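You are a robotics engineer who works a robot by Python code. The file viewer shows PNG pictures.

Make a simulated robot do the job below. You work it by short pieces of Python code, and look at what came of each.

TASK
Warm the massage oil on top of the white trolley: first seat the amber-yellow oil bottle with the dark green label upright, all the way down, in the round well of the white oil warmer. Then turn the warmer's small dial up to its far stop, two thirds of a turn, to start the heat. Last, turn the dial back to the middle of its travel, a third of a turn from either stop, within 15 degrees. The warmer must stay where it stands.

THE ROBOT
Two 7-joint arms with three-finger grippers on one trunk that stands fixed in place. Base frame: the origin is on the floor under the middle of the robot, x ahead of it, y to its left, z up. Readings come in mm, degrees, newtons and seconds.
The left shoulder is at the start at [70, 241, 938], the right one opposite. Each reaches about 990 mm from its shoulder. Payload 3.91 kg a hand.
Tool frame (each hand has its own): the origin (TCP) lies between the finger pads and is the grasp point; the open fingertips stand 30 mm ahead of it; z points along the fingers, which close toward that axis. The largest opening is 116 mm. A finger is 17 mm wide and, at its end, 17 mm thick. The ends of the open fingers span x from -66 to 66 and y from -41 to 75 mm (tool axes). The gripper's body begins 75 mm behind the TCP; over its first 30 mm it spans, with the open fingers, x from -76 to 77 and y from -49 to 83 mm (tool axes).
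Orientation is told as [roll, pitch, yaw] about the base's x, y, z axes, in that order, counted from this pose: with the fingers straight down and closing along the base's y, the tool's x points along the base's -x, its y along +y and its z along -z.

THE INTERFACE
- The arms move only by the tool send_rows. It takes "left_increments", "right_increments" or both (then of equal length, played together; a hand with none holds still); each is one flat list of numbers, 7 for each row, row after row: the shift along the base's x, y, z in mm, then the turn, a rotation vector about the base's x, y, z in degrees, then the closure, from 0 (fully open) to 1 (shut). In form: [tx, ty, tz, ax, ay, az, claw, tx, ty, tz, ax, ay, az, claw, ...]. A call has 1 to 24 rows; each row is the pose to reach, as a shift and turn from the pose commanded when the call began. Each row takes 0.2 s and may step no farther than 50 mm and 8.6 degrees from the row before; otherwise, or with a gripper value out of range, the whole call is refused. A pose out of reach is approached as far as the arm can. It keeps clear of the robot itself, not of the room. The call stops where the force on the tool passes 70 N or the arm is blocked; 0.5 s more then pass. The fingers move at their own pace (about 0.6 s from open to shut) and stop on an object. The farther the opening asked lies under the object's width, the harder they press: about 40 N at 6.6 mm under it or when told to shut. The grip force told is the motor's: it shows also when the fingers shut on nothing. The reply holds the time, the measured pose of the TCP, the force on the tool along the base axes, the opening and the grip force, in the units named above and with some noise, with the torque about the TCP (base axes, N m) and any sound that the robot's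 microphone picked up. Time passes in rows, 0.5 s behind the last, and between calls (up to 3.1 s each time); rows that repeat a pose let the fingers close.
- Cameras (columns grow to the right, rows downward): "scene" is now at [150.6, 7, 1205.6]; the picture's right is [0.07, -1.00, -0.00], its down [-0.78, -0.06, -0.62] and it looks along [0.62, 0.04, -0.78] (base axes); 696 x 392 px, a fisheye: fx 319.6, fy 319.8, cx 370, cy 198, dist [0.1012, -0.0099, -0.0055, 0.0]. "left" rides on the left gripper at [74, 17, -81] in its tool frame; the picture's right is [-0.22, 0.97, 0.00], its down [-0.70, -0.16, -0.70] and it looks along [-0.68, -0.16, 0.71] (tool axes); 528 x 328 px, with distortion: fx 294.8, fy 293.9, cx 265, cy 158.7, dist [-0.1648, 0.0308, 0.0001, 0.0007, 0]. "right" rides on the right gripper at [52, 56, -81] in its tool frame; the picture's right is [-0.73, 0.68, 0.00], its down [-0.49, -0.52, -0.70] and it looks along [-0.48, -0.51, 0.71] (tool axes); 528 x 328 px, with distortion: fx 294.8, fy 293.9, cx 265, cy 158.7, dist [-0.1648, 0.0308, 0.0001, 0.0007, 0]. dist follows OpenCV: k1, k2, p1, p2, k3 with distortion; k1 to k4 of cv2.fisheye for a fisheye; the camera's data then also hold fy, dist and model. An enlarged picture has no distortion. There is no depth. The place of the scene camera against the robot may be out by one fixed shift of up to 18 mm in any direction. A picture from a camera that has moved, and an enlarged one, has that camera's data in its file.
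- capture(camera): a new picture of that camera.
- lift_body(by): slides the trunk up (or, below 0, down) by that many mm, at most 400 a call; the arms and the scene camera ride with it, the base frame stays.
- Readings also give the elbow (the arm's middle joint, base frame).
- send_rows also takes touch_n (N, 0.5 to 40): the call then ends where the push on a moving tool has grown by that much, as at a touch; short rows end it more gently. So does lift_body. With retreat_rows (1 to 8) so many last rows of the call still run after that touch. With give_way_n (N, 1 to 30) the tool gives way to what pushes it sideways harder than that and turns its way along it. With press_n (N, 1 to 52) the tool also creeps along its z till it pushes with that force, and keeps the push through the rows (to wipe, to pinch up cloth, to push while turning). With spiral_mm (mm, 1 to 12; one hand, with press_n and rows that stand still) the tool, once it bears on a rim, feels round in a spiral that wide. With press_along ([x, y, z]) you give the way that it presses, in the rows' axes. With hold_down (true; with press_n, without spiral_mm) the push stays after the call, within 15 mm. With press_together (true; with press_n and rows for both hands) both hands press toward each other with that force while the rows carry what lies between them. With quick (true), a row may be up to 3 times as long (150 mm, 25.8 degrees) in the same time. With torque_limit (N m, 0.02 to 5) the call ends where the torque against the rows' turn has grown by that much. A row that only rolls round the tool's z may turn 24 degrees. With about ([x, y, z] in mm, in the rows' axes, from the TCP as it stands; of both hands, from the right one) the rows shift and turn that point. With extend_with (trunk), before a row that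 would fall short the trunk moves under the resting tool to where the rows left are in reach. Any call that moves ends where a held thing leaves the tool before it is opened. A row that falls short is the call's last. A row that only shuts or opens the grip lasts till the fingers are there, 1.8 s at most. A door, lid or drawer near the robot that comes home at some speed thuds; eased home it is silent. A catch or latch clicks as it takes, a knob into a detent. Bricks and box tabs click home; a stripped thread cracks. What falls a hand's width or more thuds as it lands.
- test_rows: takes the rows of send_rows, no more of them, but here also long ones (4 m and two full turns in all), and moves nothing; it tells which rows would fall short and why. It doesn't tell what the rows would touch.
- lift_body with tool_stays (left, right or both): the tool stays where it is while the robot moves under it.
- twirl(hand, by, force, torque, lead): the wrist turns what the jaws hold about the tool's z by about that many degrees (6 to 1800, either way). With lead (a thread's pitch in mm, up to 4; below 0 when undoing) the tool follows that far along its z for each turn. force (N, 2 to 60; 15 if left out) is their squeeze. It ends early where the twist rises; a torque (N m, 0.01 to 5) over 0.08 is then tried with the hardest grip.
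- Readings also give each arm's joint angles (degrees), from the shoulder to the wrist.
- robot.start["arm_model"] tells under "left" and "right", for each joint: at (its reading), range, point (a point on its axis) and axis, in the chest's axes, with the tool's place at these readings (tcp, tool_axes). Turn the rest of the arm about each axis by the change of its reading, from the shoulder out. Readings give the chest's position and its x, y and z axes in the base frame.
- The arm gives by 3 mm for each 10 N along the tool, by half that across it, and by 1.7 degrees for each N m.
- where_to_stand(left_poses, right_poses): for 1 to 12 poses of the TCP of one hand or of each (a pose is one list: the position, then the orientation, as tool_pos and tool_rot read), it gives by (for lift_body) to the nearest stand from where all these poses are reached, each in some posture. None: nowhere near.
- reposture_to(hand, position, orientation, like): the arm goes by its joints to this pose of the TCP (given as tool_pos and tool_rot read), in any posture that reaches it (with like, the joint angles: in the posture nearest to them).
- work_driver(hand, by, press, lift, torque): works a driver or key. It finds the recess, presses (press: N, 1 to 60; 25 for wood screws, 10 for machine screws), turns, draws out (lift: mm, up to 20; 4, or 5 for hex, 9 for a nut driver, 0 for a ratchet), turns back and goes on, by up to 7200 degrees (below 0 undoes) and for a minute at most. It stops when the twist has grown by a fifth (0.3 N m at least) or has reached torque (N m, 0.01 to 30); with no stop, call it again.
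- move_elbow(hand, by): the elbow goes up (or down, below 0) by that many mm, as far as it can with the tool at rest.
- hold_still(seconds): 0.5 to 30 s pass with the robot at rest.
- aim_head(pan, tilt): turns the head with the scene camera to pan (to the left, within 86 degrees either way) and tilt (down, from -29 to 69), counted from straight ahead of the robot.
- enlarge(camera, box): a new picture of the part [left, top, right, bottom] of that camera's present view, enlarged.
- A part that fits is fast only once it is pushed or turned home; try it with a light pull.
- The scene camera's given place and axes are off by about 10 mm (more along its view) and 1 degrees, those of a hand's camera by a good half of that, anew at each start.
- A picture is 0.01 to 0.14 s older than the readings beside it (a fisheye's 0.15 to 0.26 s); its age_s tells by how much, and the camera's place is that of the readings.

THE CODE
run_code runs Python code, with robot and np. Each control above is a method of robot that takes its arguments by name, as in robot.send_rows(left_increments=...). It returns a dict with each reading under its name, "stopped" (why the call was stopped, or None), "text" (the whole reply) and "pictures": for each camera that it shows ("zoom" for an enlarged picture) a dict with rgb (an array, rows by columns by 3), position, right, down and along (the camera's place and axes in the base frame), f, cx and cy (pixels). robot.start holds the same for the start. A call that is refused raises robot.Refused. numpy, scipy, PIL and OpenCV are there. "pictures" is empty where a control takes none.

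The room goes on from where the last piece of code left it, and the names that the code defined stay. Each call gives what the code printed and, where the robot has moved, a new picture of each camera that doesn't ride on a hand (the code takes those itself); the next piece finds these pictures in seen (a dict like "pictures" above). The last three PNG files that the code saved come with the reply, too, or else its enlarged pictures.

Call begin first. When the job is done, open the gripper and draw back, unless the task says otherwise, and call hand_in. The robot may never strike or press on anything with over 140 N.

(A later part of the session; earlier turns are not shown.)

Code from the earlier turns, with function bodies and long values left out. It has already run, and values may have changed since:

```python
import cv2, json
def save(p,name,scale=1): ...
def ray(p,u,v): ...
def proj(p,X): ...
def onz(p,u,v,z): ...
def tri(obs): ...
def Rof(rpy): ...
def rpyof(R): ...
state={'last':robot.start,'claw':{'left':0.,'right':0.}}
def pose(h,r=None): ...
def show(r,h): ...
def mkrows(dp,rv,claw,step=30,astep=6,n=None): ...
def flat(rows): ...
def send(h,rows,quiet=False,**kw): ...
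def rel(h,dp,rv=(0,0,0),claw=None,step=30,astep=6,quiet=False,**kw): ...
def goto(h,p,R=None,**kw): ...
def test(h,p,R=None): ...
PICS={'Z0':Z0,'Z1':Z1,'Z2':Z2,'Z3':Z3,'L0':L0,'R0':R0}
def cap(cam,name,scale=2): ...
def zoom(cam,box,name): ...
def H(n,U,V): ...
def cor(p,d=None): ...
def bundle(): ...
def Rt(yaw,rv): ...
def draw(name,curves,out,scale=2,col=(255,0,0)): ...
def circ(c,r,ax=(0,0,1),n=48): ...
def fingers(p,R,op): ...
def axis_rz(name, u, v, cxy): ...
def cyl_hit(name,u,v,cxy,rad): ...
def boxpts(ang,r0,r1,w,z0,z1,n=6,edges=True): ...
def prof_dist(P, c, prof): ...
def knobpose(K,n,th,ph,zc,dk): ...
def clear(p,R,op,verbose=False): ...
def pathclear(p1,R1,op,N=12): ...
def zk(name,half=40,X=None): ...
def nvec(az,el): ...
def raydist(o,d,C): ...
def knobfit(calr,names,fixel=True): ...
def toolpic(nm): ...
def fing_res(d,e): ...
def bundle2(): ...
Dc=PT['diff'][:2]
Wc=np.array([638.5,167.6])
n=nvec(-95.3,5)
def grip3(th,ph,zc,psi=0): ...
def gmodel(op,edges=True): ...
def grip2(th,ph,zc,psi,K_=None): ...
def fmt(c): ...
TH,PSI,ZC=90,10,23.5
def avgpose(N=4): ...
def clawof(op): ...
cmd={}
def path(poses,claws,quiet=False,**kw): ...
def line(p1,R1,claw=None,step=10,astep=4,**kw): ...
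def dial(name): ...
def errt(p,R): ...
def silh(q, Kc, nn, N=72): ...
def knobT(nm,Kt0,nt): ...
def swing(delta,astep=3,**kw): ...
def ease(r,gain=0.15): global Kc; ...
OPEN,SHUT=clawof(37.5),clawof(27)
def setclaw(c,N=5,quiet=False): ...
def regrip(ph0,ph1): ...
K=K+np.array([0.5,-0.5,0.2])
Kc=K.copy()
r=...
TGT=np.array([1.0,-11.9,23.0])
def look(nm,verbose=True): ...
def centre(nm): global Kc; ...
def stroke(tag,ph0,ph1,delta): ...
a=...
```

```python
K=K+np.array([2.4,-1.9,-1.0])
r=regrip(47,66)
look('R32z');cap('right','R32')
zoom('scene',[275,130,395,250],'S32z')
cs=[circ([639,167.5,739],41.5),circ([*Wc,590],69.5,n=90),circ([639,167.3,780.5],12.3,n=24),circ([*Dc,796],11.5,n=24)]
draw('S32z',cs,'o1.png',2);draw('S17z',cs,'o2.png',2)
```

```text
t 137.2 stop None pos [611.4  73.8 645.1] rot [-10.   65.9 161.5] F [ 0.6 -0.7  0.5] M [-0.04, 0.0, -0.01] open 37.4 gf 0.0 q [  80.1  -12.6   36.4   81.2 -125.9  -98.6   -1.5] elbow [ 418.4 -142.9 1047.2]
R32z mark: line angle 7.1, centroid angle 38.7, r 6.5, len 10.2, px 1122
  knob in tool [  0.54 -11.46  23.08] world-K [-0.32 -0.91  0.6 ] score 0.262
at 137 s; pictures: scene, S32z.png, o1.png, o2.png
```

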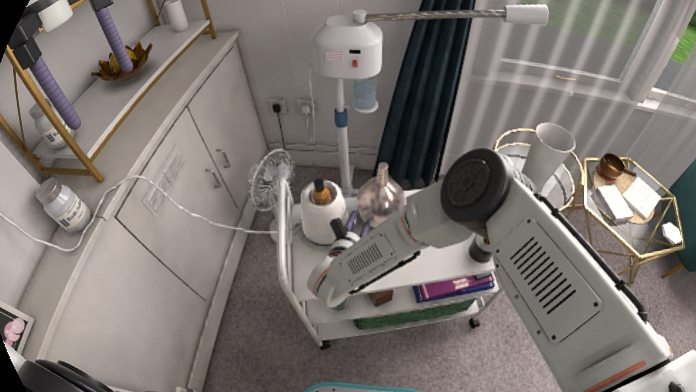

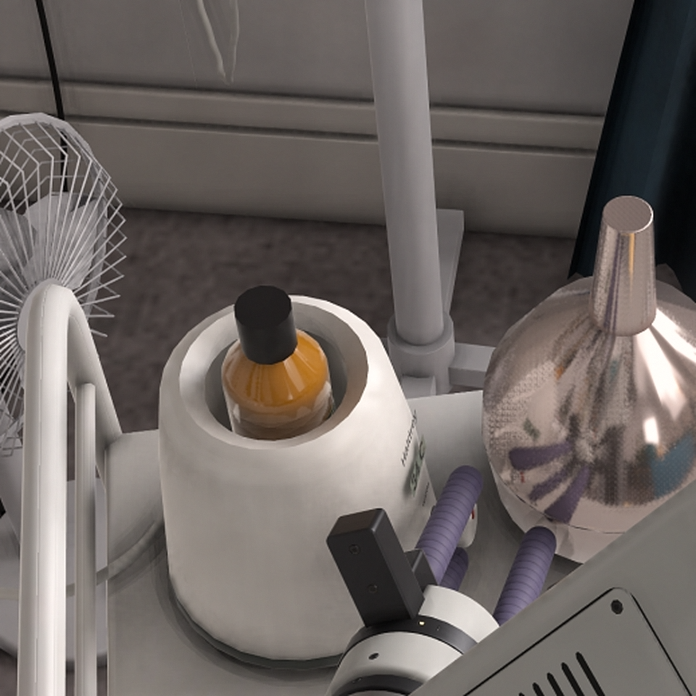

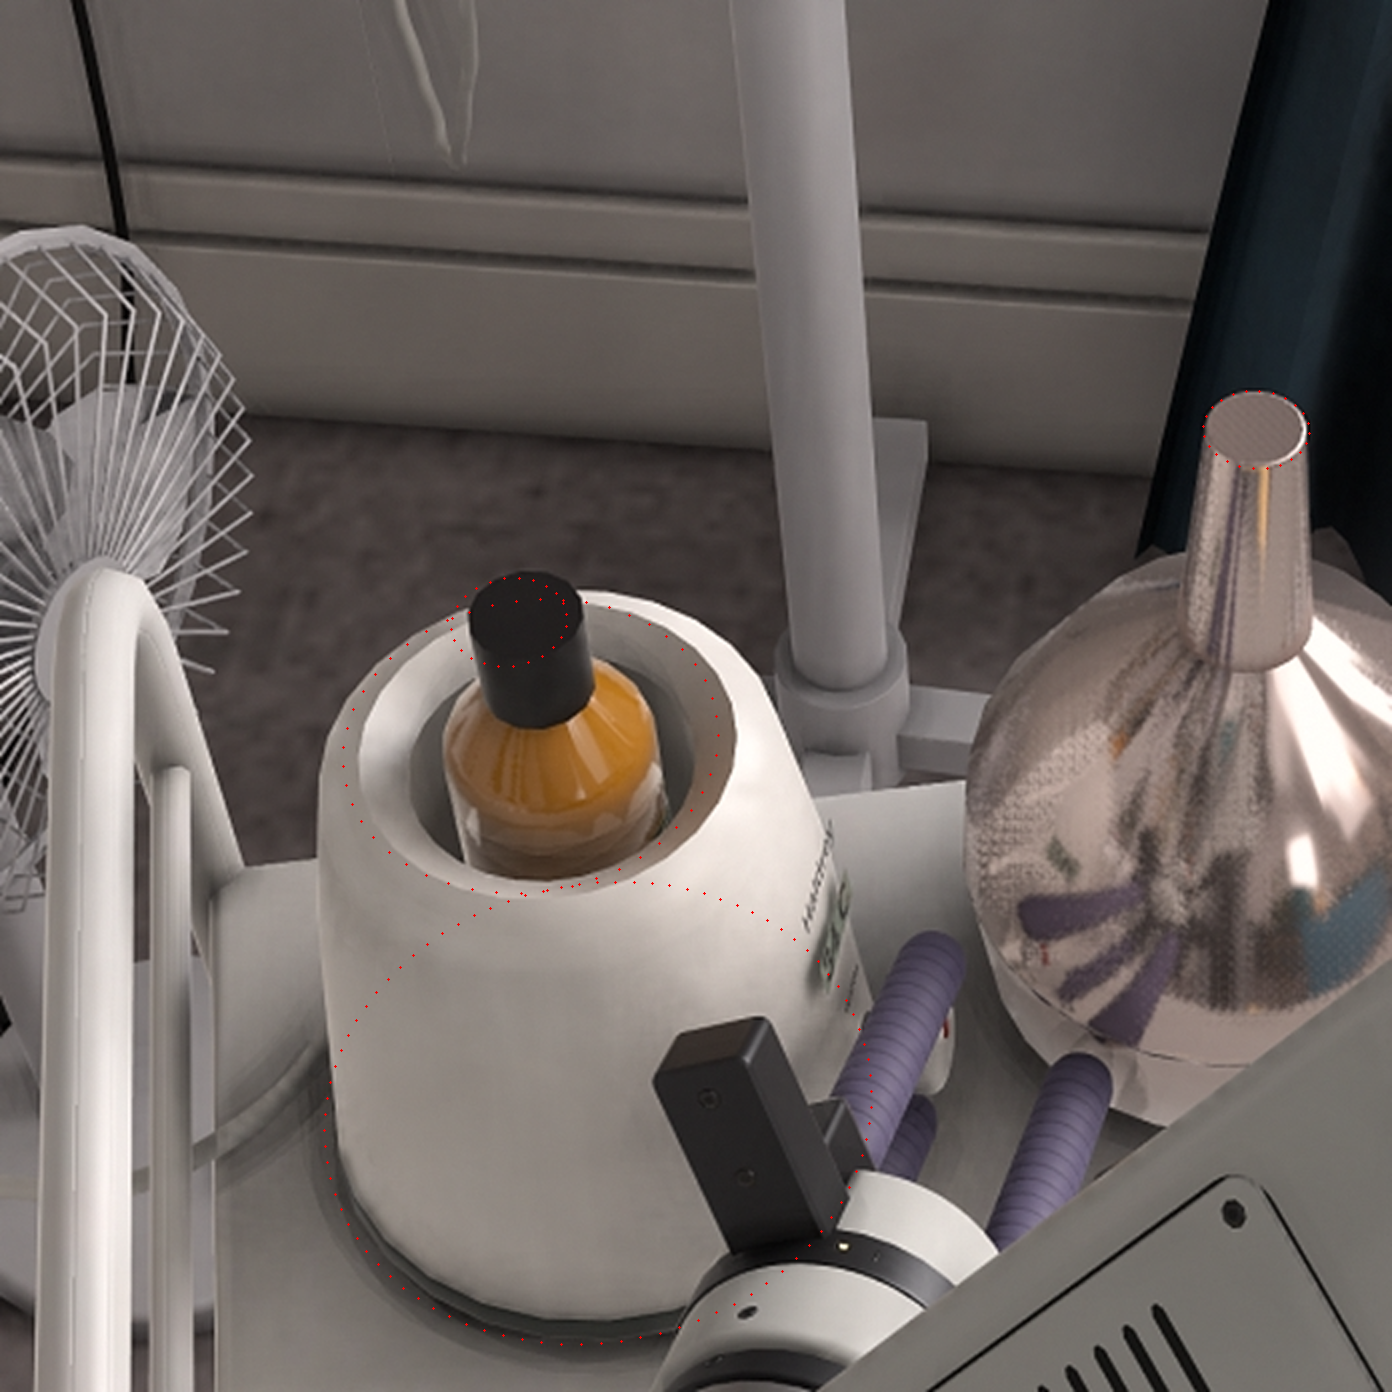

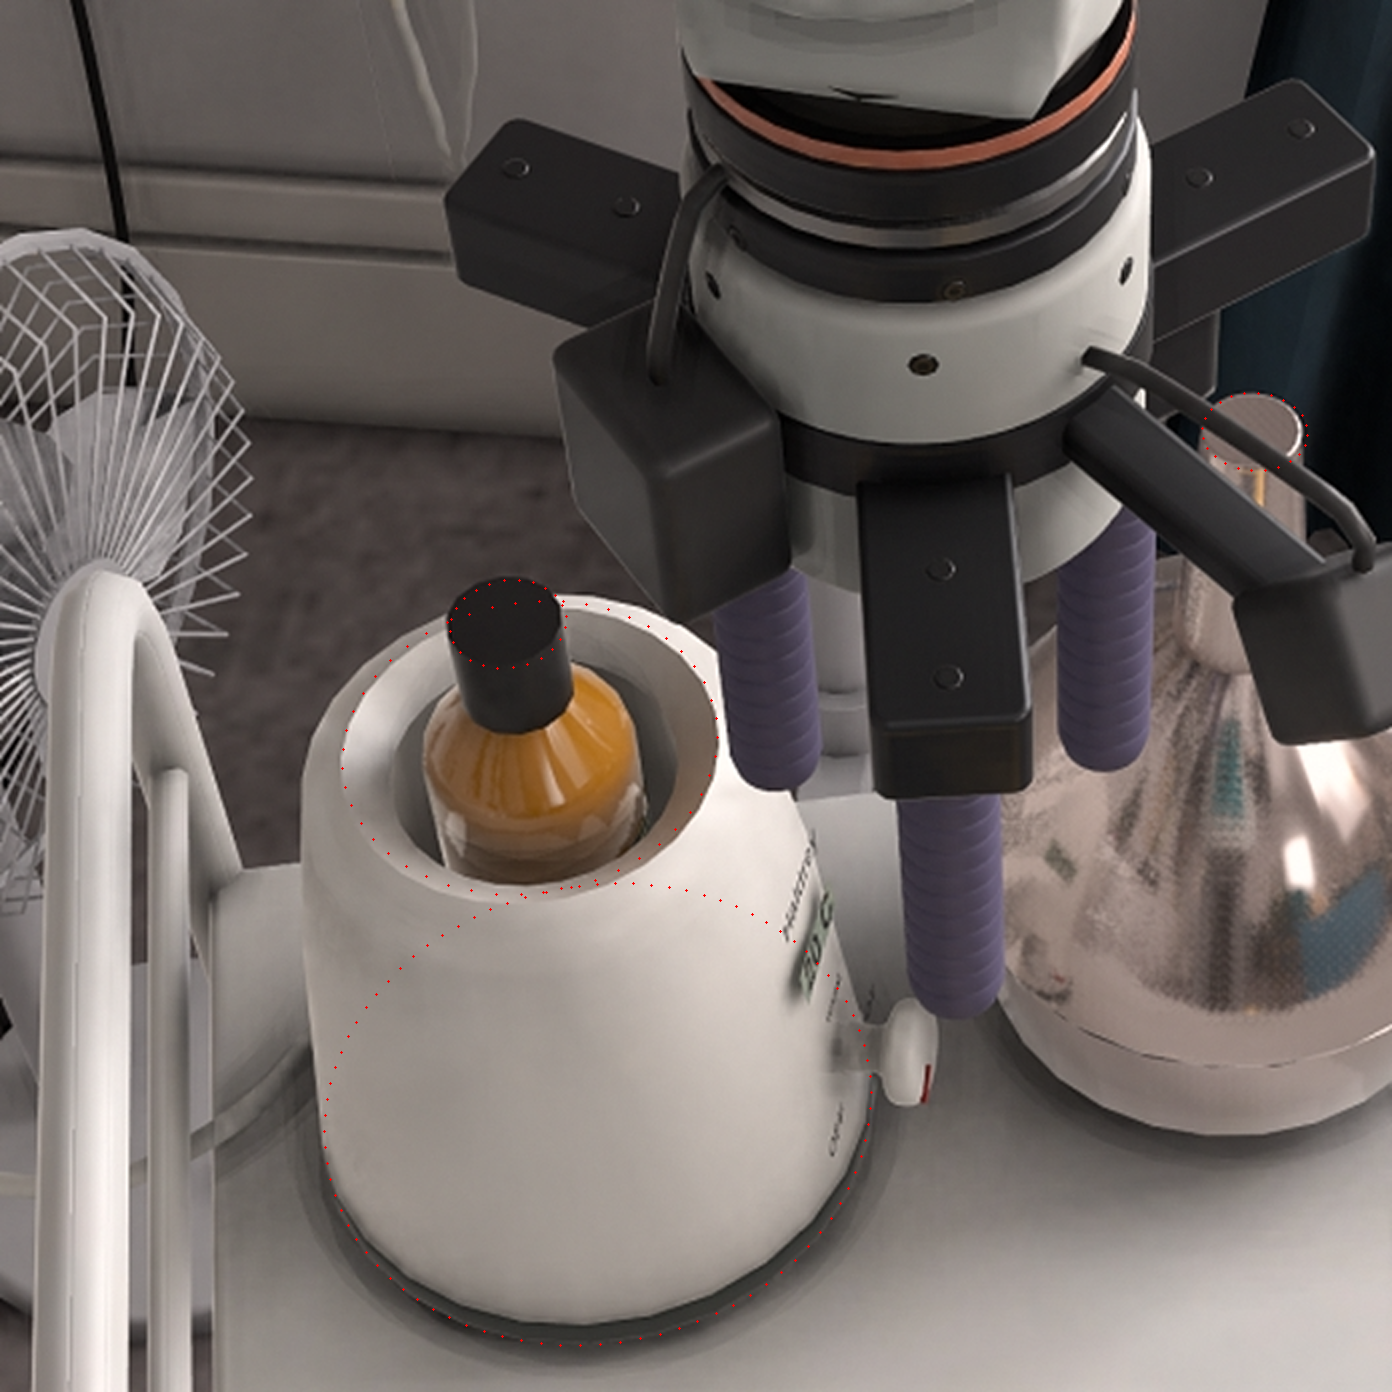

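```python
def shift_of(A,B,box,m=30):
    a=cv2.cvtColor(np.asarray(A['rgb']).astype(np.uint8),cv2.COLOR_RGB2GRAY).astype(np.float32);b=cv2.cvtColor(np.asarray(B['rgb']).astype(np.uint8),cv2.COLOR_RGB2GRAY).astype(np.float32)
    x0,y0,x1,y1=box;mx=min(m,x0)
    S=cv2.matchTemplate(b[y0-m:y1+m,x0-mx:x1+m],a[y0:y1,x0:x1],cv2.TM_CCOEFF_NORMED);j,i=np.unravel_index(S.argmax(),S.shape)
    def sub(l,c,r_): return 0.5*(l-r_)/(l-2*c+r_)
    return np.array([i-mx+sub(*S[j,i-1:i+2]),j-m+sub(*S[j-1:j+2,i])])
def drift(nm):
    q=zoom('scene',[275,130,395,250],nm);A=PICS['S17z']
    ref=shift_of(A,q,(20,275,110,440));w=shift_of(A,q,(165,330,335,455))-ref
    c=np.array([255,390.]);d=onz(cor(A),*(c+w),739)-onz(cor(A),*c,739)
    print('warmer drift',d[:2]);return d
drift('S32z')
def regrip(ph0,ph1,over=4):
    setclaw(OPEN,quiet=True)
    sg=np.sign(ph1-ph0);ph2=ph1+sg*over
    N=int(np.ceil(abs(ph2-ph0)/4));phs=list(np.linspace(ph0,ph2,N+1)[1:])+[ph2]+list(np.linspace(ph2,ph1,4)[1:])+[ph1]*2
    return path([grip2(TH,ph,ZC,PSI)[:2] for ph in phs],[OPEN]*len(phs),touch_n=3)
for ph in (24,28,66,70):
    a_,b_,_=grip2(TH,ph,ZC,PSI);print(ph,fmt(clear(a_,b_,37.5)))
```

```text
warmer drift [ 1.08 -3.85]
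24 table 30 f210; warm 5 body; diff 2 f330;
28 table 29 f210; warm 5 f210; diff 2 f90;
66 table 18 f210; warm 4 f210; diff 0 f90;
70 table 10 box; warm 4 f210; diff 0 f90;
at 137 s; pictures: S32z.png
```

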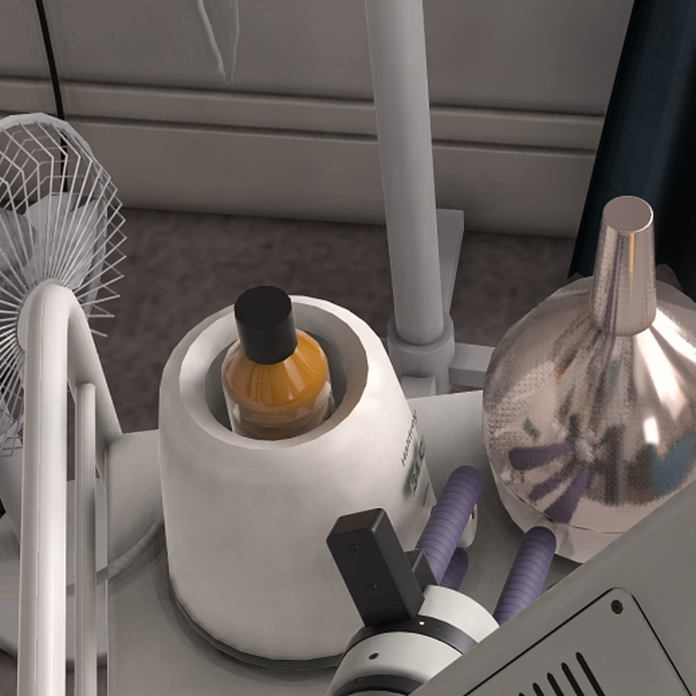

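```python
r=setclaw(clawof(26),7)
d=np.array([-2.6,4.6,0.])
r=line(cmd['p']+d,cmd['R'],step=0.5,touch_n=10)
r=robot.hold_still(seconds=0.5);state['last']=r;show(r,'right')
r=line(cmd['p']-d*0.12,cmd['R'],step=0.3)
r=setclaw(OPEN)
K=K+np.array([-2.3,3.6,0.4])
look('R33z');drift('S33z')
```

```text
t 139.0 stop None pos [611.3  74.  644.2] rot [-10.1  66.  161.4] F [0.9 1.6 0.5] M [0.04, -0.05, 0.02] open 30.0 gf 15.8 q [  80.1  -12.6   36.4   81.1 -125.9  -98.7   -1.4] elbow [ 418.9 -140.2 1045.8]
t 141.4 stop None pos [610.7  77.1 645.5] rot [-11.   65.9 160.3] F [ 0.8 -4.6  1.5] M [0.23, -0.07, -0.19] open 29.6 gf 15.0 q [  79.   -12.5   37.3   80.3 -126.2  -99.3   -1.6] elbow [ 416.  -141.  1038.7]
t 141.9 stop None pos [610.7  77.2 645.5] rot [-11.   65.9 160.3] F [ 0.1 -4.   1.3] M [0.26, -0.03, -0.22] open 29.6 gf 14.7 q [  79.   -12.5   37.3   80.3 -126.2  -99.3   -1.6] elbow [ 416.  -141.  1038.7]
t 142.6 stop None pos [610.2  77.3 645.5] rot [-11.1  65.8 160.2] F [ 1.5 -1.5  1.4] M [0.27, -0.12, -0.2] open 29.6 gf 15.0 q [  79.   -12.5   37.3   80.5 -126.2  -99.5   -1.4] elbow [ 416.  -141.  1038.7]
t 144.2 stop None pos [609.1  78.  645. ] rot [ -9.9  66.1 161.9] F [-0.3  0.4 -0.1] M [0.02, 0.0, 0.02] open 37.6 gf 0.0 q [  79.1  -12.6   37.    80.5 -126.3  -99.3   -1.9] elbow [ 415.  -143.  1041.9]
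R33z mark: line angle 6.8, centroid angle 52.6, r 7.0, len 10.4, px 1100
  knob in tool [ 0.74 -9.96 23.58] world-K [-0.01 -2.03  0.07] score 0.262
warmer drift [-0.6  -1.54]
at 144 s; pictures: scene, R33z.png, S33z.png
```

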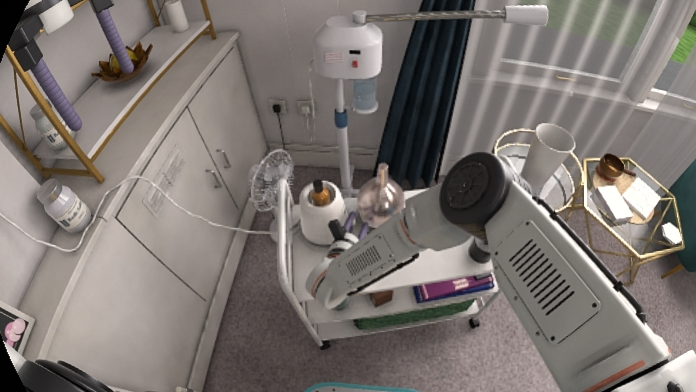

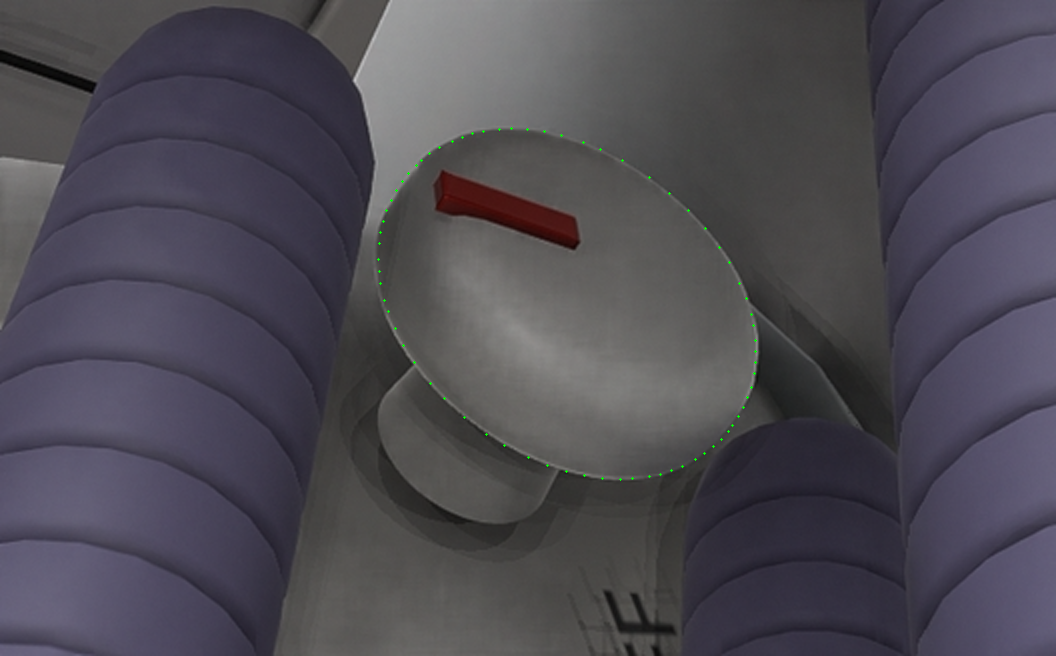

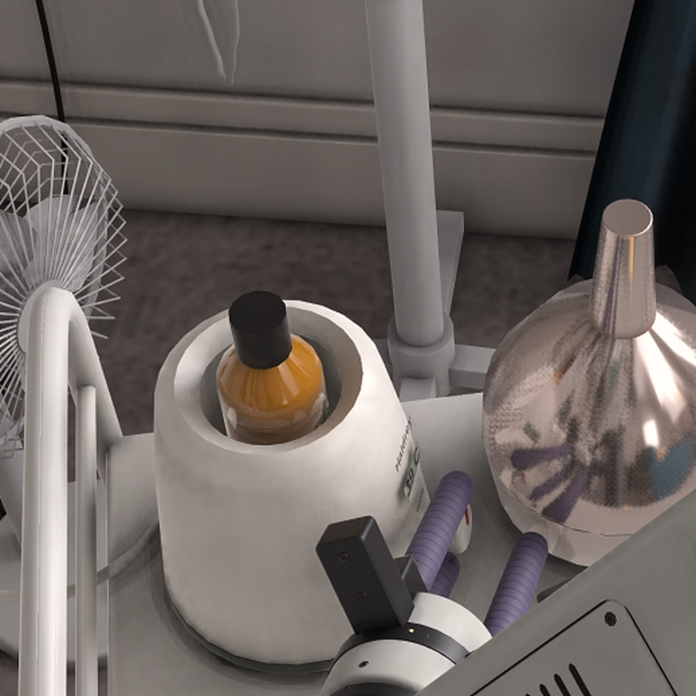

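```python
K=K+np.array([0,-1.5,0])
def stroke(tag,ph0,ph1,delta,parts=4,bias=0.25):
    global Kc
    r=regrip(ph0,ph1)
    if r['stopped']: return None
    if ph1>55: drift(tag+'s')
    centre(tag+'a')
    r=setclaw(SHUT,7);r=ease(r)
    if r['right_grasp_force']<4: print('weak grip');return None
    for i in range(parts):
        r=swing(delta/parts,astep=1.6,touch_n=7,quiet=True)
        if r['stopped']: print(r['stopped']);look(tag+'b');return None
        r=ease(r)
    return look(tag+'b')
a=stroke('R34',65,66,38)
r=regrip(28,66);drift('S35z');look('R35z')
```

```text
t 147.3 stop None pos [609.3  75.6 644.6] rot [-10.7  65.8 161.1] F [-0.8 -0.2 -0.3] M [-0.02, 0.0, -0.02] open 37.6 gf 0.0 q [  79.7  -12.5   36.6   81.1 -126.3  -98.8   -1.2] elbow [ 417.2 -142.8 1047.6]
warmer drift [-0.58 -1.53]
R34a mark: line angle 7.1, centroid angle 30.1, r 6.8, len 10.1, px 1110
  knob in tool [ -0.12 -11.42  22.78] world-K [-0.85 -0.82  0.11] score 0.264
  centred by [-0.4  -0.06 -1.27]
t 149.8 stop None pos [608.9  75.4 644.9] rot [-10.9  65.8 161. ] F [0.9 2.2 0.8] M [0.03, -0.05, 0.04] open 30.1 gf 12.5 q [  79.6  -12.6   36.5   81.  -126.3  -98.7   -1.2] elbow [ 416.7 -140.  1045.4]
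   eased by [0.14 0.33 0.12] F [0.6, 2.2, 0.3]
   F tool [ 0.99 -1.25 -0.19] torque about dial (cw+) 0.068
   F tool [ 0.18 -1.9  -0.58] torque about dial (cw+) 0.002
   eased by [0.01 0.28 0.09] F [-2.0, 0.8, 0.3]
   F tool [0.9  2.06 0.14] torque about dial (cw+) 0.036
   eased by [ 0.04 -0.33  0.06] F [0.4, -1.7, 1.4]
   F tool [ 1.61 -0.99  0.18] torque about dial (cw+) 0.004
   eased by [0.26 0.09 0.09] F [0.2, 0.9, 1.1]
R34b mark: line angle 47.7, centroid angle 50.1, r 6.2, len 8.6, px 847
  knob in tool [  1.08 -10.92  22.6 ] world-K [ 0.1  -1.19  0.5 ] score 0.213
t 165.2 stop None pos [608.9  75.3 644.5] rot [ -9.8  66.  162. ] F [-0.1  0.5  1. ] M [0.02, 0.02, -0.03] open 38.1 gf 0.1 q [  78.   -10.7   38.9   80.9 -128.3  -99.9   -3.3] elbow [ 416.  -152.2 1035.8]
warmer drift [-0.84 -1.59]
R35z mark: line angle 45.6, centroid angle 44.3, r 6.7, len 9.3, px 939
  knob in tool [  0.84 -11.71  23.05] world-K [-0.19 -0.7   0.9 ] score 0.249
at 165 s; pictures: scene, R34b.png, S35z.png, R35z.png
```

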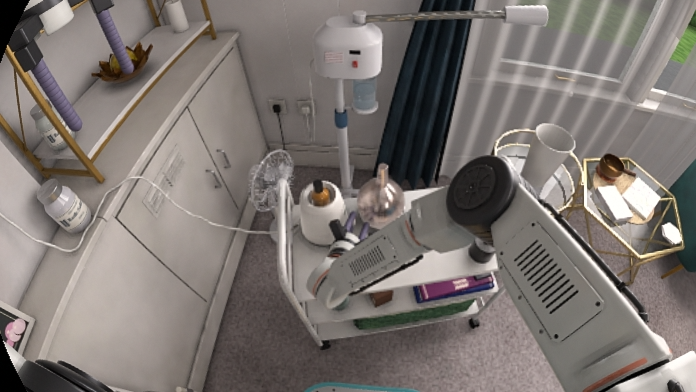

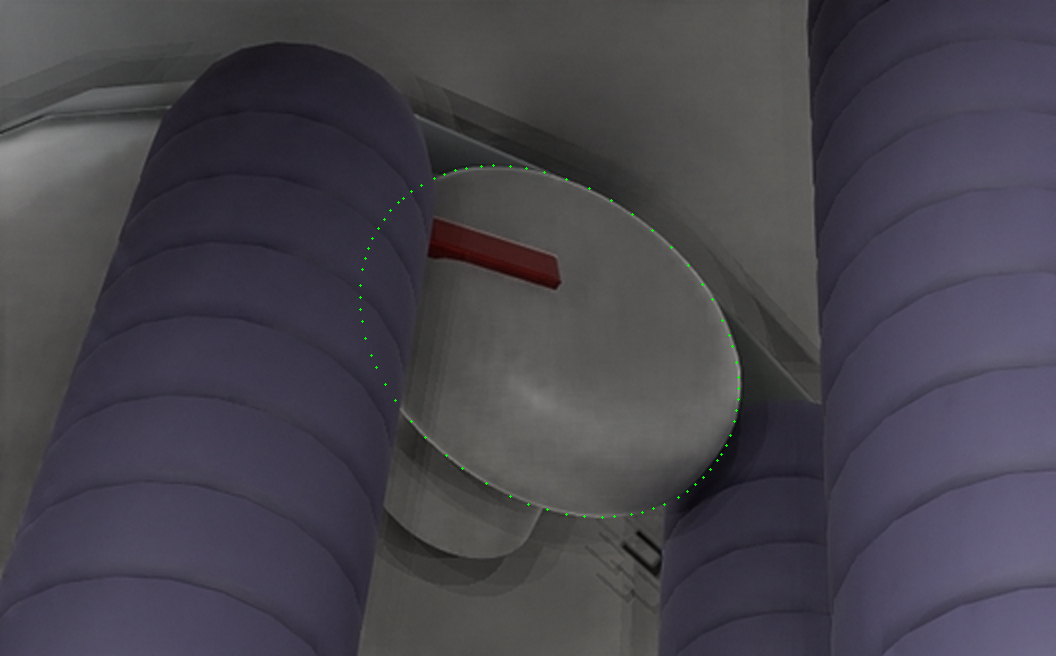

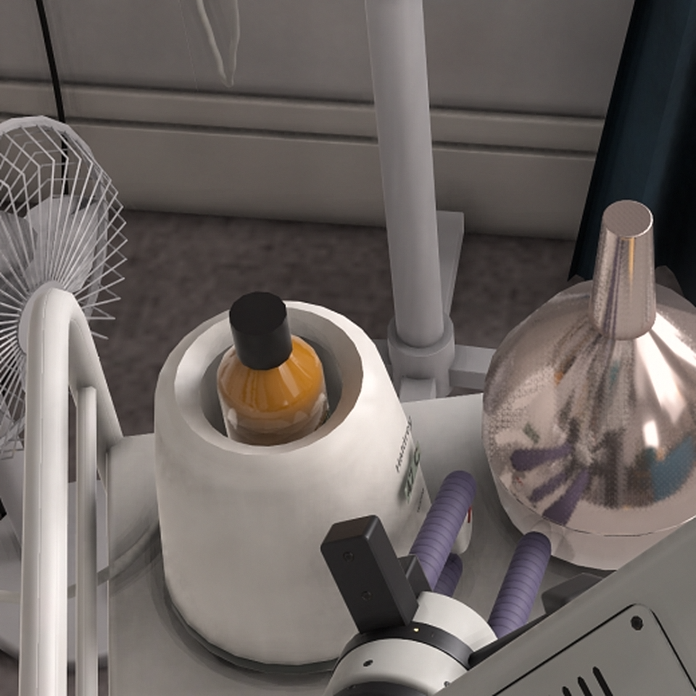

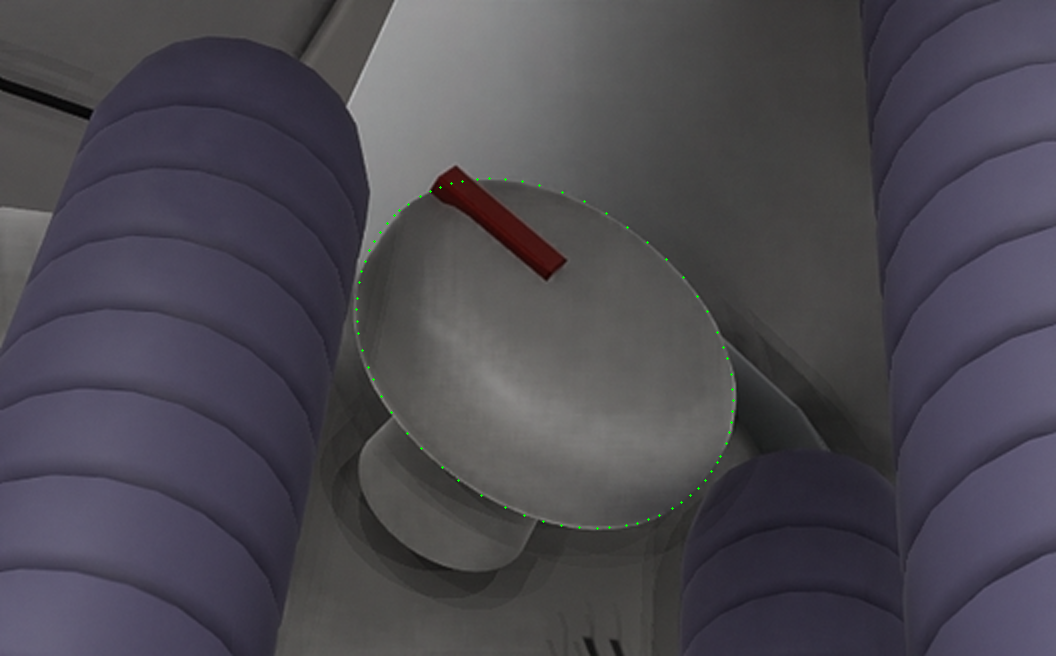

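```python
def grip_and_turn(tag,delta,parts):
    centre(tag+'a')
    r=setclaw(SHUT,7);r=ease(r)
    if r['right_grasp_force']<4: print('weak grip');return None
    for i in range(parts):
        r=swing(delta/parts,astep=1.6,touch_n=7,quiet=True)
        if r['stopped']: print(r['stopped']);look(tag+'b');return None
        r=ease(r)
    return look(tag+'b')
a=grip_and_turn('R36',38,4)
if a is not None:
    a=stroke('R37',28,66,22,parts=2)
```

```text
R36a mark: line angle 46.0, centroid angle 44.4, r 6.7, len 9.3, px 929
  knob in tool [  0.74 -11.63  23.06] world-K [-0.23 -0.77  0.8 ] score 0.248
t 167.0 stop None pos [609.2  76.2 644.3] rot [ -9.7  65.9 161.7] F [0.7 0.8 0.7] M [0.05, 0.0, -0.01] open 30.2 gf 11.6 q [  77.8  -10.9   39.1   80.5 -127.8 -100.3   -3.3] elbow [ 419.  -149.9 1032.9]
   F tool [ 0.9  -1.46  0.79] torque about dial (cw+) -0.014
   eased by [0.21 0.18 0.06] F [1.2, 0.8, 2.1]
   F tool [0.62 2.32 0.24] torque about dial (cw+) -0.016
   eased by [ 0.01 -0.36  0.03] F [1.8, -1.0, 0.0]
   F tool [-0.15 -3.46 -0.79] torque about dial (cw+) -0.007
   eased by [0.03 0.53 0.09] F [0.3, 2.7, 0.6]
   F tool [-1.14  0.16  1.55] torque about dial (cw+) -0.035
   eased by [-0.04 -0.01 -0.28] F [-0.4, -2.0, 0.9]
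R36b mark: line angle 85.7, centroid angle 91.7, r 7.8, len 8.9, px 647
  knob in tool [  1.23 -10.6   22.44] world-K [ 0.23 -1.5   1.52] score 0.206
t 182.2 stop None pos [608.8  75.5 644.8] rot [-10.2  66.  161.5] F [0.1 1.1 0. ] M [-0.01, -0.03, -0.05] open 36.9 gf 0.0 q [  78.6  -11.4   38.1   81.  -127.4  -99.9   -2.3] elbow [ 419.  -146.9 1038.4]
warmer drift [-0.92 -1.99]
R37a mark: line angle 84.7, centroid angle 98.4, r 9.5, len 9.4, px 845
  knob in tool [  0.84 -11.32  23.31] world-K [-0.01 -1.11  0.77] score 0.246
  centred by [ 0.45 -0.35 -0.61]
t 184.7 stop None pos [608.7  75.1 644.7] rot [-10.2  65.9 161.7] F [0.3 1.3 1.6] M [0.06, -0.04, -0.01] open 30.0 gf 12.0 q [  78.6  -11.5   38.    80.9 -127.4  -99.7   -2.4] elbow [ 416.9 -149.5 1037.9]
   eased by [0.04 0.2  0.24] F [1.4, 1.4, 0.9]
   F tool [ 0.3  -2.44  1.19] torque about dial (cw+) 0.037
   eased by [ 0.24  0.33 -0.04] F [1.7, 2.5, 0.1]
   F tool [ 2.52  3.17 -2.72] torque about dial (cw+) -0.023
   eased by [-0.12 -0.48  0.54] F [1.5, 0.3, 0.7]
R37b mark: line angle 107.7, centroid angle 121.9, r 8.9, len 9.1, px 644
  knob in tool [  0.   -11.55  24.15] world-K [ 0.81 -1.17 -0.32] score 0.214
at 191 s; pictures: scene, R37s.png, R37a.png, R37b.png
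```

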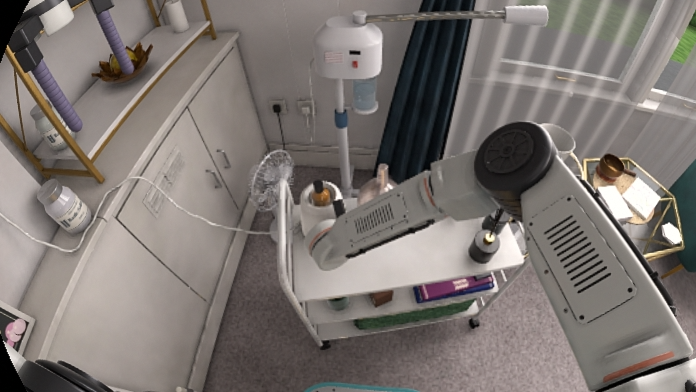

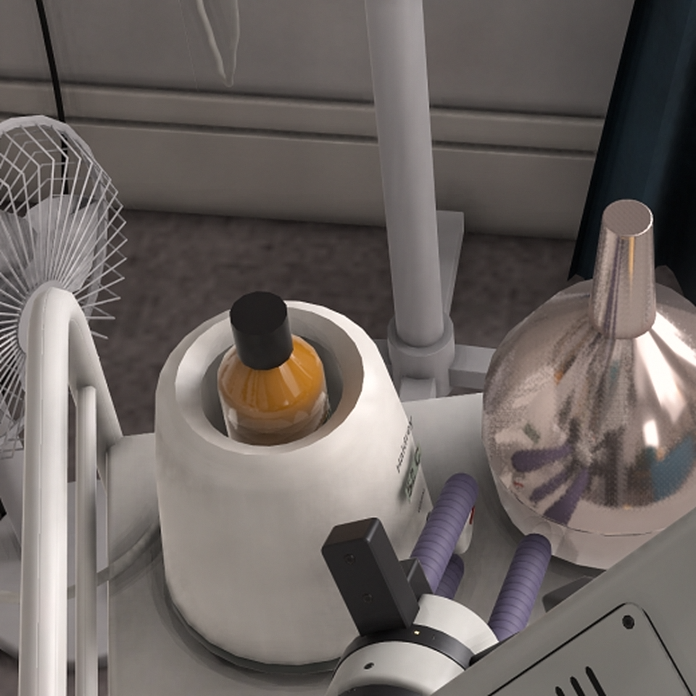

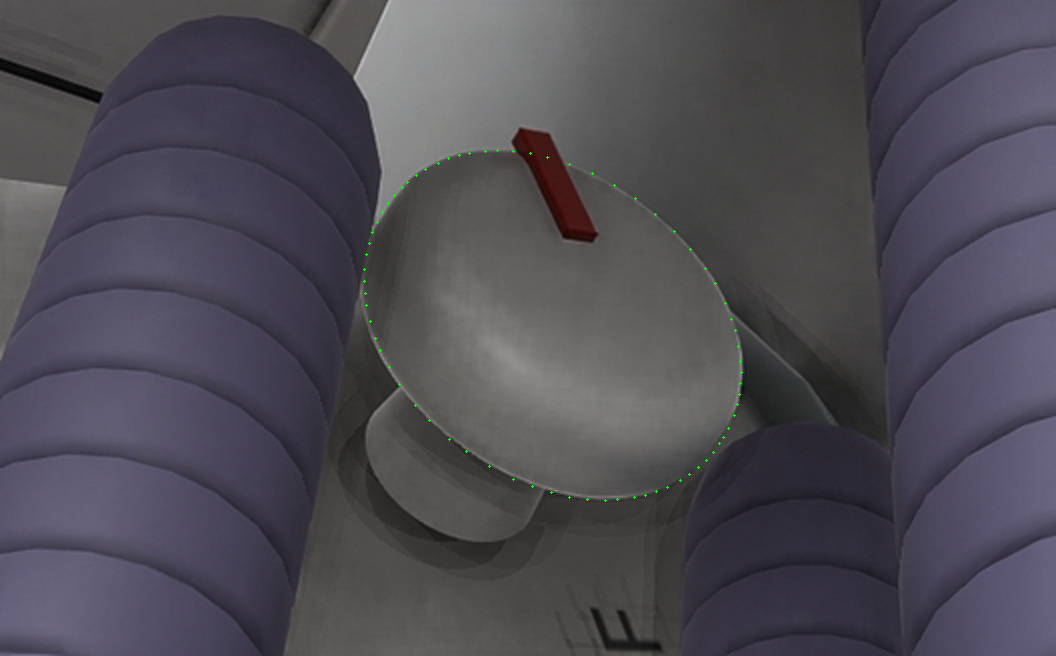

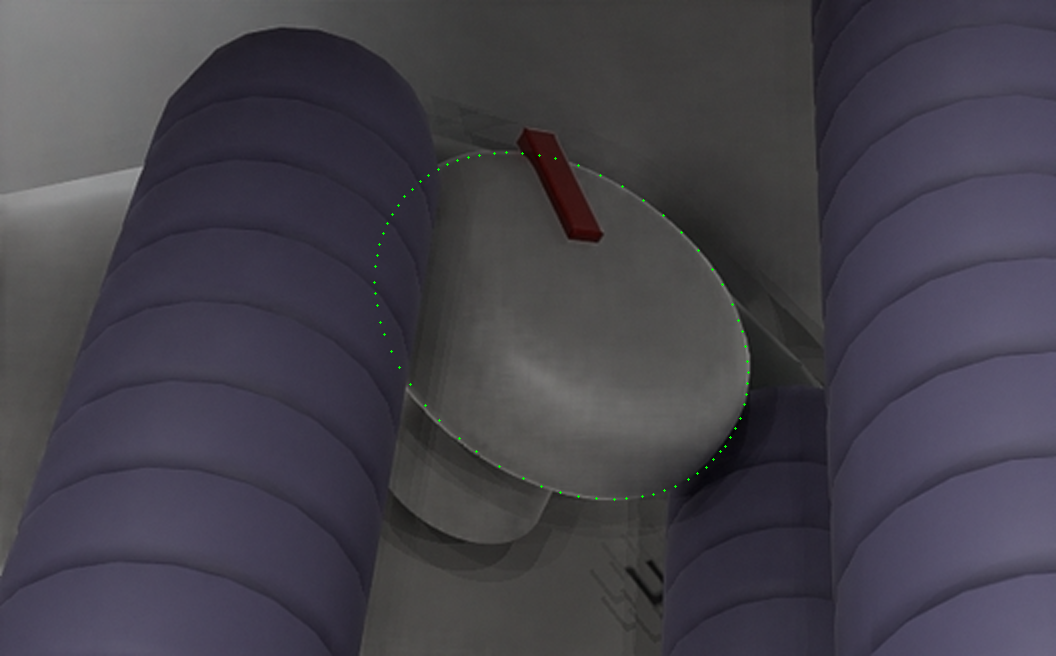

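```python
K=K+np.array([0,-0.6,0.2])
r=regrip(44,62);centre('R38a')
r=setclaw(SHUT,7);r=ease(r)
def tq():
    Fs=[];Ms=[]
    for i in range(2):
        r=robot.hold_still(seconds=0.5);state['last']=r;Fs.append(r['right_ft_force']);Ms.append(r['right_moment'])
    F=np.mean(Fs,0);M=np.mean(Ms,0)+np.cross((cmd['p']-Kc)/1000,F);return float(-n@M),F
PH=62
for dl in (6,3,3,2.5,2.5,2.5,2.5):
    r=swing(dl,astep=1.2,touch_n=7,quiet=True);PH-=dl
    t,F=tq();zk('R38z',44);a=dial('R38z');print('PH',PH,'torque',round(t,3),'F',F,'gf',r['right_grasp_force'])
    if r['stopped'] or t<-0.12: print(r['stopped']);break
    if np.linalg.norm(F)>3: ease(state['last'])
look('R38b');cap('right','R38')
```

```text
t 195.0 stop None pos [608.   74.9 646.6] rot [ -7.9  62.1 163. ] F [-0.4 -0.4  0.1] M [-0.01, -0.05, 0.0] open 37.3 gf 0.0 q [  80.4  -11.    38.9   82.  -125.3  -96.    -5.3] elbow [ 417.4 -149.5 1052.8]
R38a mark: line angle 108.2, centroid angle 118.5, r 9.9, len 9.6, px 770
  knob in tool [  0.58 -11.54  24.34] world-K [ 0.86 -0.99  0.07] score 0.25
  centred by [ 0.92 -0.46 -1.02]
t 197.5 stop None pos [610.6  73.3 646.9] rot [ -8.9  61.9 162.1] F [-1.9  1.5 -0.2] M [0.1, 0.04, -0.02] open 29.7 gf 12.1 q [  80.5  -10.9   38.8   82.  -125.7  -95.3   -5.1] elbow [ 419.7 -151.6 1053.9]
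   eased by [-0.28  0.22 -0.03] F [0.2, 1.9, -0.4]
   F tool [0.46 1.49 0.53] torque about dial (cw+) 0.009
R38z mark: line angle 114.1, centroid angle 119.7, r 10.3, len 9.4, px 710
PH 56 torque -0.007 F [ 0.2  -1.75  0.2 ] gf 11.6
   F tool [ 1.9   1.53 -0.77] torque about dial (cw+) -0.0
R38z mark: line angle 117.5, centroid angle 120.0, r 9.4, len 9.4, px 738
PH 53 torque -0.02 F [ 0.3  -2.5   0.05] gf 12.2
   F tool [-0.13  0.19  0.29] torque about dial (cw+) -0.072
R38z mark: line angle 119.9, centroid angle 126.8, r 9.3, len 9.6, px 723
PH 50 torque -0.167 F [-0.5   0.75 -0.2 ] gf 11.0
None
R38b mark: line angle 119.7, centroid angle 126.5, r 9.3, len 9.6, px 770
  knob in tool [  0.32 -12.14  23.91] world-K [ 1.06 -0.56 -1.05] score 0.201
at 206 s; pictures: scene, R38z.png, R38b.png, R38.png
```

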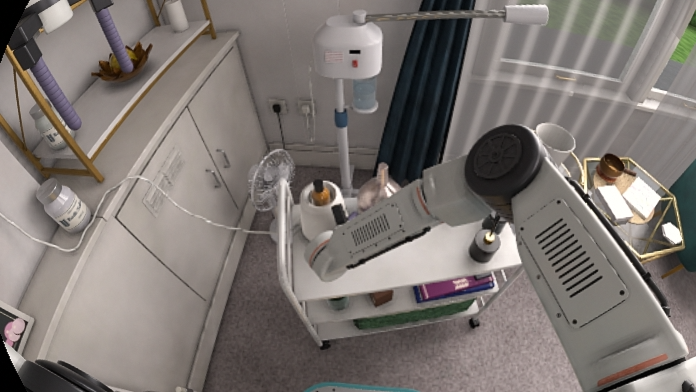

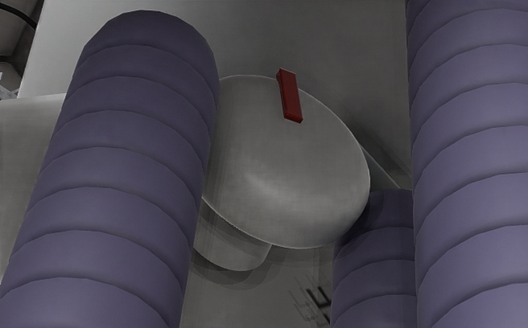

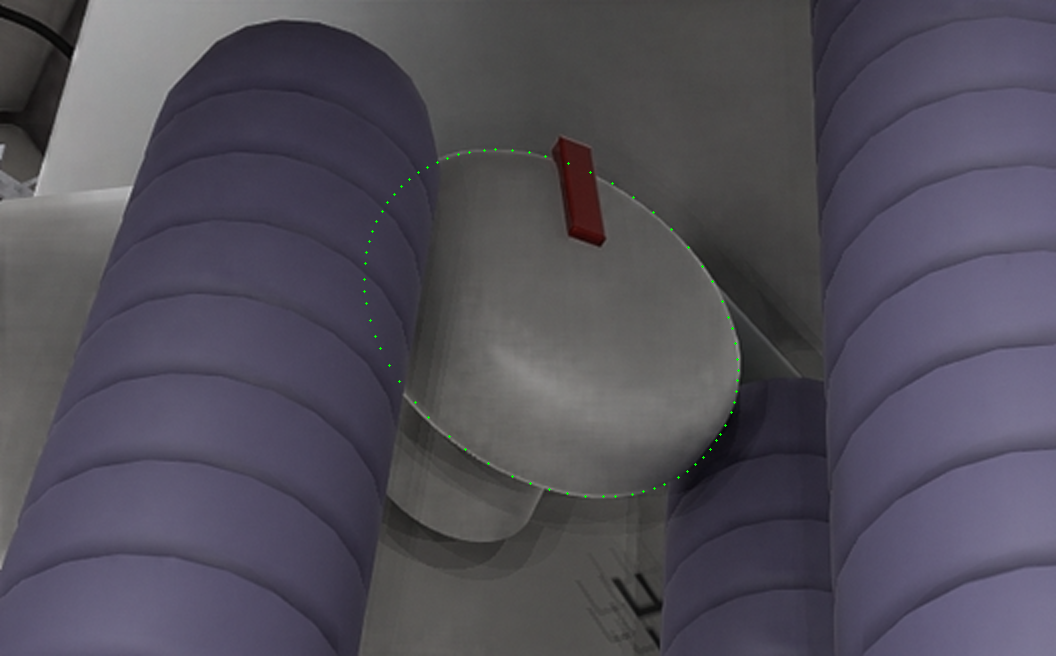

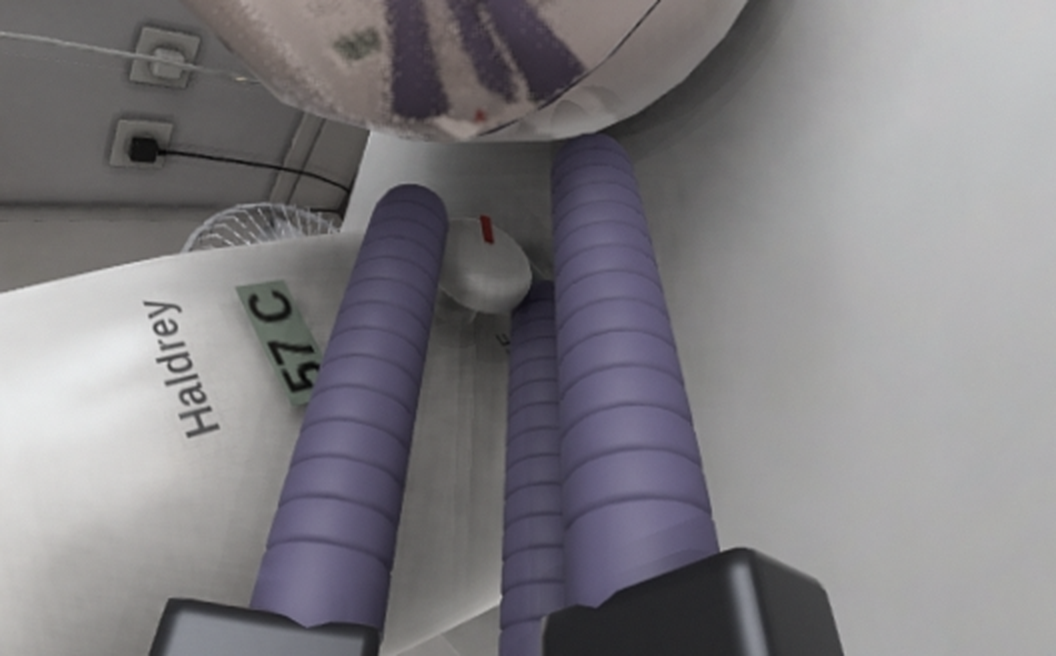

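```python
r=swing(1.0,astep=0.5,touch_n=7,quiet=True);PH-=1
t,F=tq();zk('R39z',44);a=dial('R39z');print('PH',PH,'torque',round(t,3),'F',F,'gf',r['right_grasp_force'],r['stopped'])
r=swing(-4,astep=1,touch_n=7,quiet=True);PH+=4
t,F=tq();zk('R39y',44);a=dial('R39y');print('PH',PH,'torque',round(t,3),'F',F,'gf',r['right_grasp_force'],r['stopped'])
```

```text
F tool [-0.82 -2.68 -0.31] torque about dial (cw+) -0.17
R39z mark: line angle 119.2, centroid angle 126.7, r 11.8, len 9.5, px 660
PH 49 torque -0.154 F [0.45 1.9  0.15] gf 11.9 None
   F tool [ 0.84 -1.45 -0.09] torque about dial (cw+) -0.002
R39y mark: line angle 116.0, centroid angle 120.2, r 10.6, len 9.4, px 677
PH 53 torque -0.017 F [1.15 1.45 0.3 ] gf 12.2 None
at 210 s; pictures: scene, R39z.png, R39y.png
```

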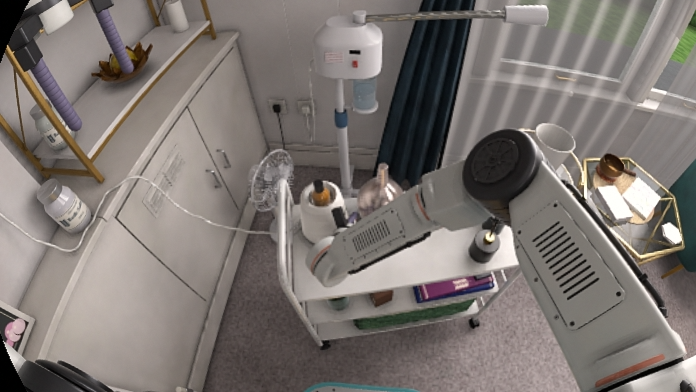

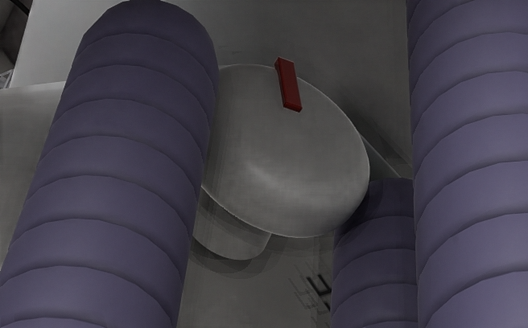

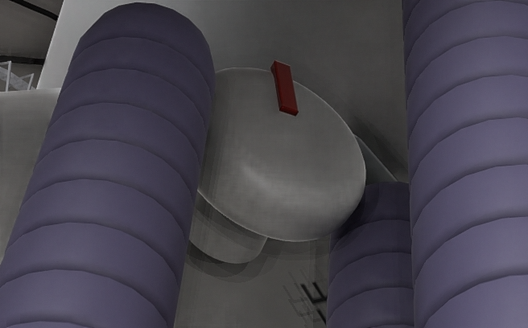

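```python
r=ease(state['last'])
r=swing(-6.5,astep=1.6,touch_n=7,quiet=True);r=ease(r)
r=swing(-6.5,astep=1.6,touch_n=7,quiet=True);r=ease(r)
a=look('R40z')
setclaw(OPEN,quiet=True);drift('S40z')
a=stroke('R41',66,31,-34.5)
if a is not None:
    setclaw(OPEN,quiet=True);drift('S41z')
```

```text
eased by [0.18 0.27 0.01] F [1.9, 2.2, -0.2]
   F tool [-0.66 -1.24 -2.34] torque about dial (cw+) 0.02
   eased by [-0.32  0.24  0.1 ] F [0.0, -0.9, 0.5]
   F tool [-0.79  0.79  1.04] torque about dial (cw+) 0.036
R40z mark: line angle 101.9, centroid angle 113.1, r 10.6, len 9.2, px 687
  knob in tool [ -0.07 -12.59  24.58] world-K [ 1.5   0.38 -1.42] score 0.206
warmer drift [-0.87 -2.97]
t 220.9 stop None pos [616.8  73.6 657.9] rot [ -0.4  31.4 165.8] F [-0.2 -0.2 -0.6] M [0.0, -0.03, 0.01] open 37.7 gf 0.1 q [  87.6   -3.    50.1   81.6 -102.9  -71.2  -40.8] elbow [ 437.  -195.5 1097.5]
R41a mark: line angle 102.0, centroid angle 115.4, r 9.0, len 9.4, px 688
  knob in tool [  1.51 -11.36  23.6 ] world-K [ 1.06 -1.3   0.69] score 0.243
  centred by [ 0.71 -0.46 -0.67]
t 223.6 stop None pos [617.2  73.3 655.6] rot [ -0.1  31.5 166. ] F [-2.4 -0.5  0. ] M [-0.01, 0.06, 0.07] open 29.9 gf 12.0 q [  87.5   -3.1   49.9   81.5 -103.3  -71.   -40.8] elbow [ 437.3 -197.2 1097.2]
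   eased by [-0.36 -0.07  0.  ] F [-0.5, 0.6, -0.4]
   F tool [-0.16  2.42 -0.21] torque about dial (cw+) -0.038
   eased by [-0.12 -0.34  0.  ] F [0.9, -3.1, 0.2]
   F tool [-1.17  0.18  0.93] torque about dial (cw+) -0.007
   F tool [-0.05  2.79  0.54] torque about dial (cw+) -0.038
   eased by [-0.01 -0.42 -0.07] F [0.0, -2.6, 0.7]
   F tool [1.23 2.44 0.34] torque about dial (cw+) -0.028
   eased by [ 0.06 -0.39  0.12] F [0.8, -2.5, 1.7]
R41b mark: line angle 72.6, centroid angle 88.7, r 8.5, len 8.4, px 615
  knob in tool [ -0.25 -16.56  25.88] world-K [ 3.11  2.17 -1.63] score 0.181
warmer drift [-1.78 -1.86]
at 236 s; pictures: scene, R41a.png, R41b.png, S41z.png
```

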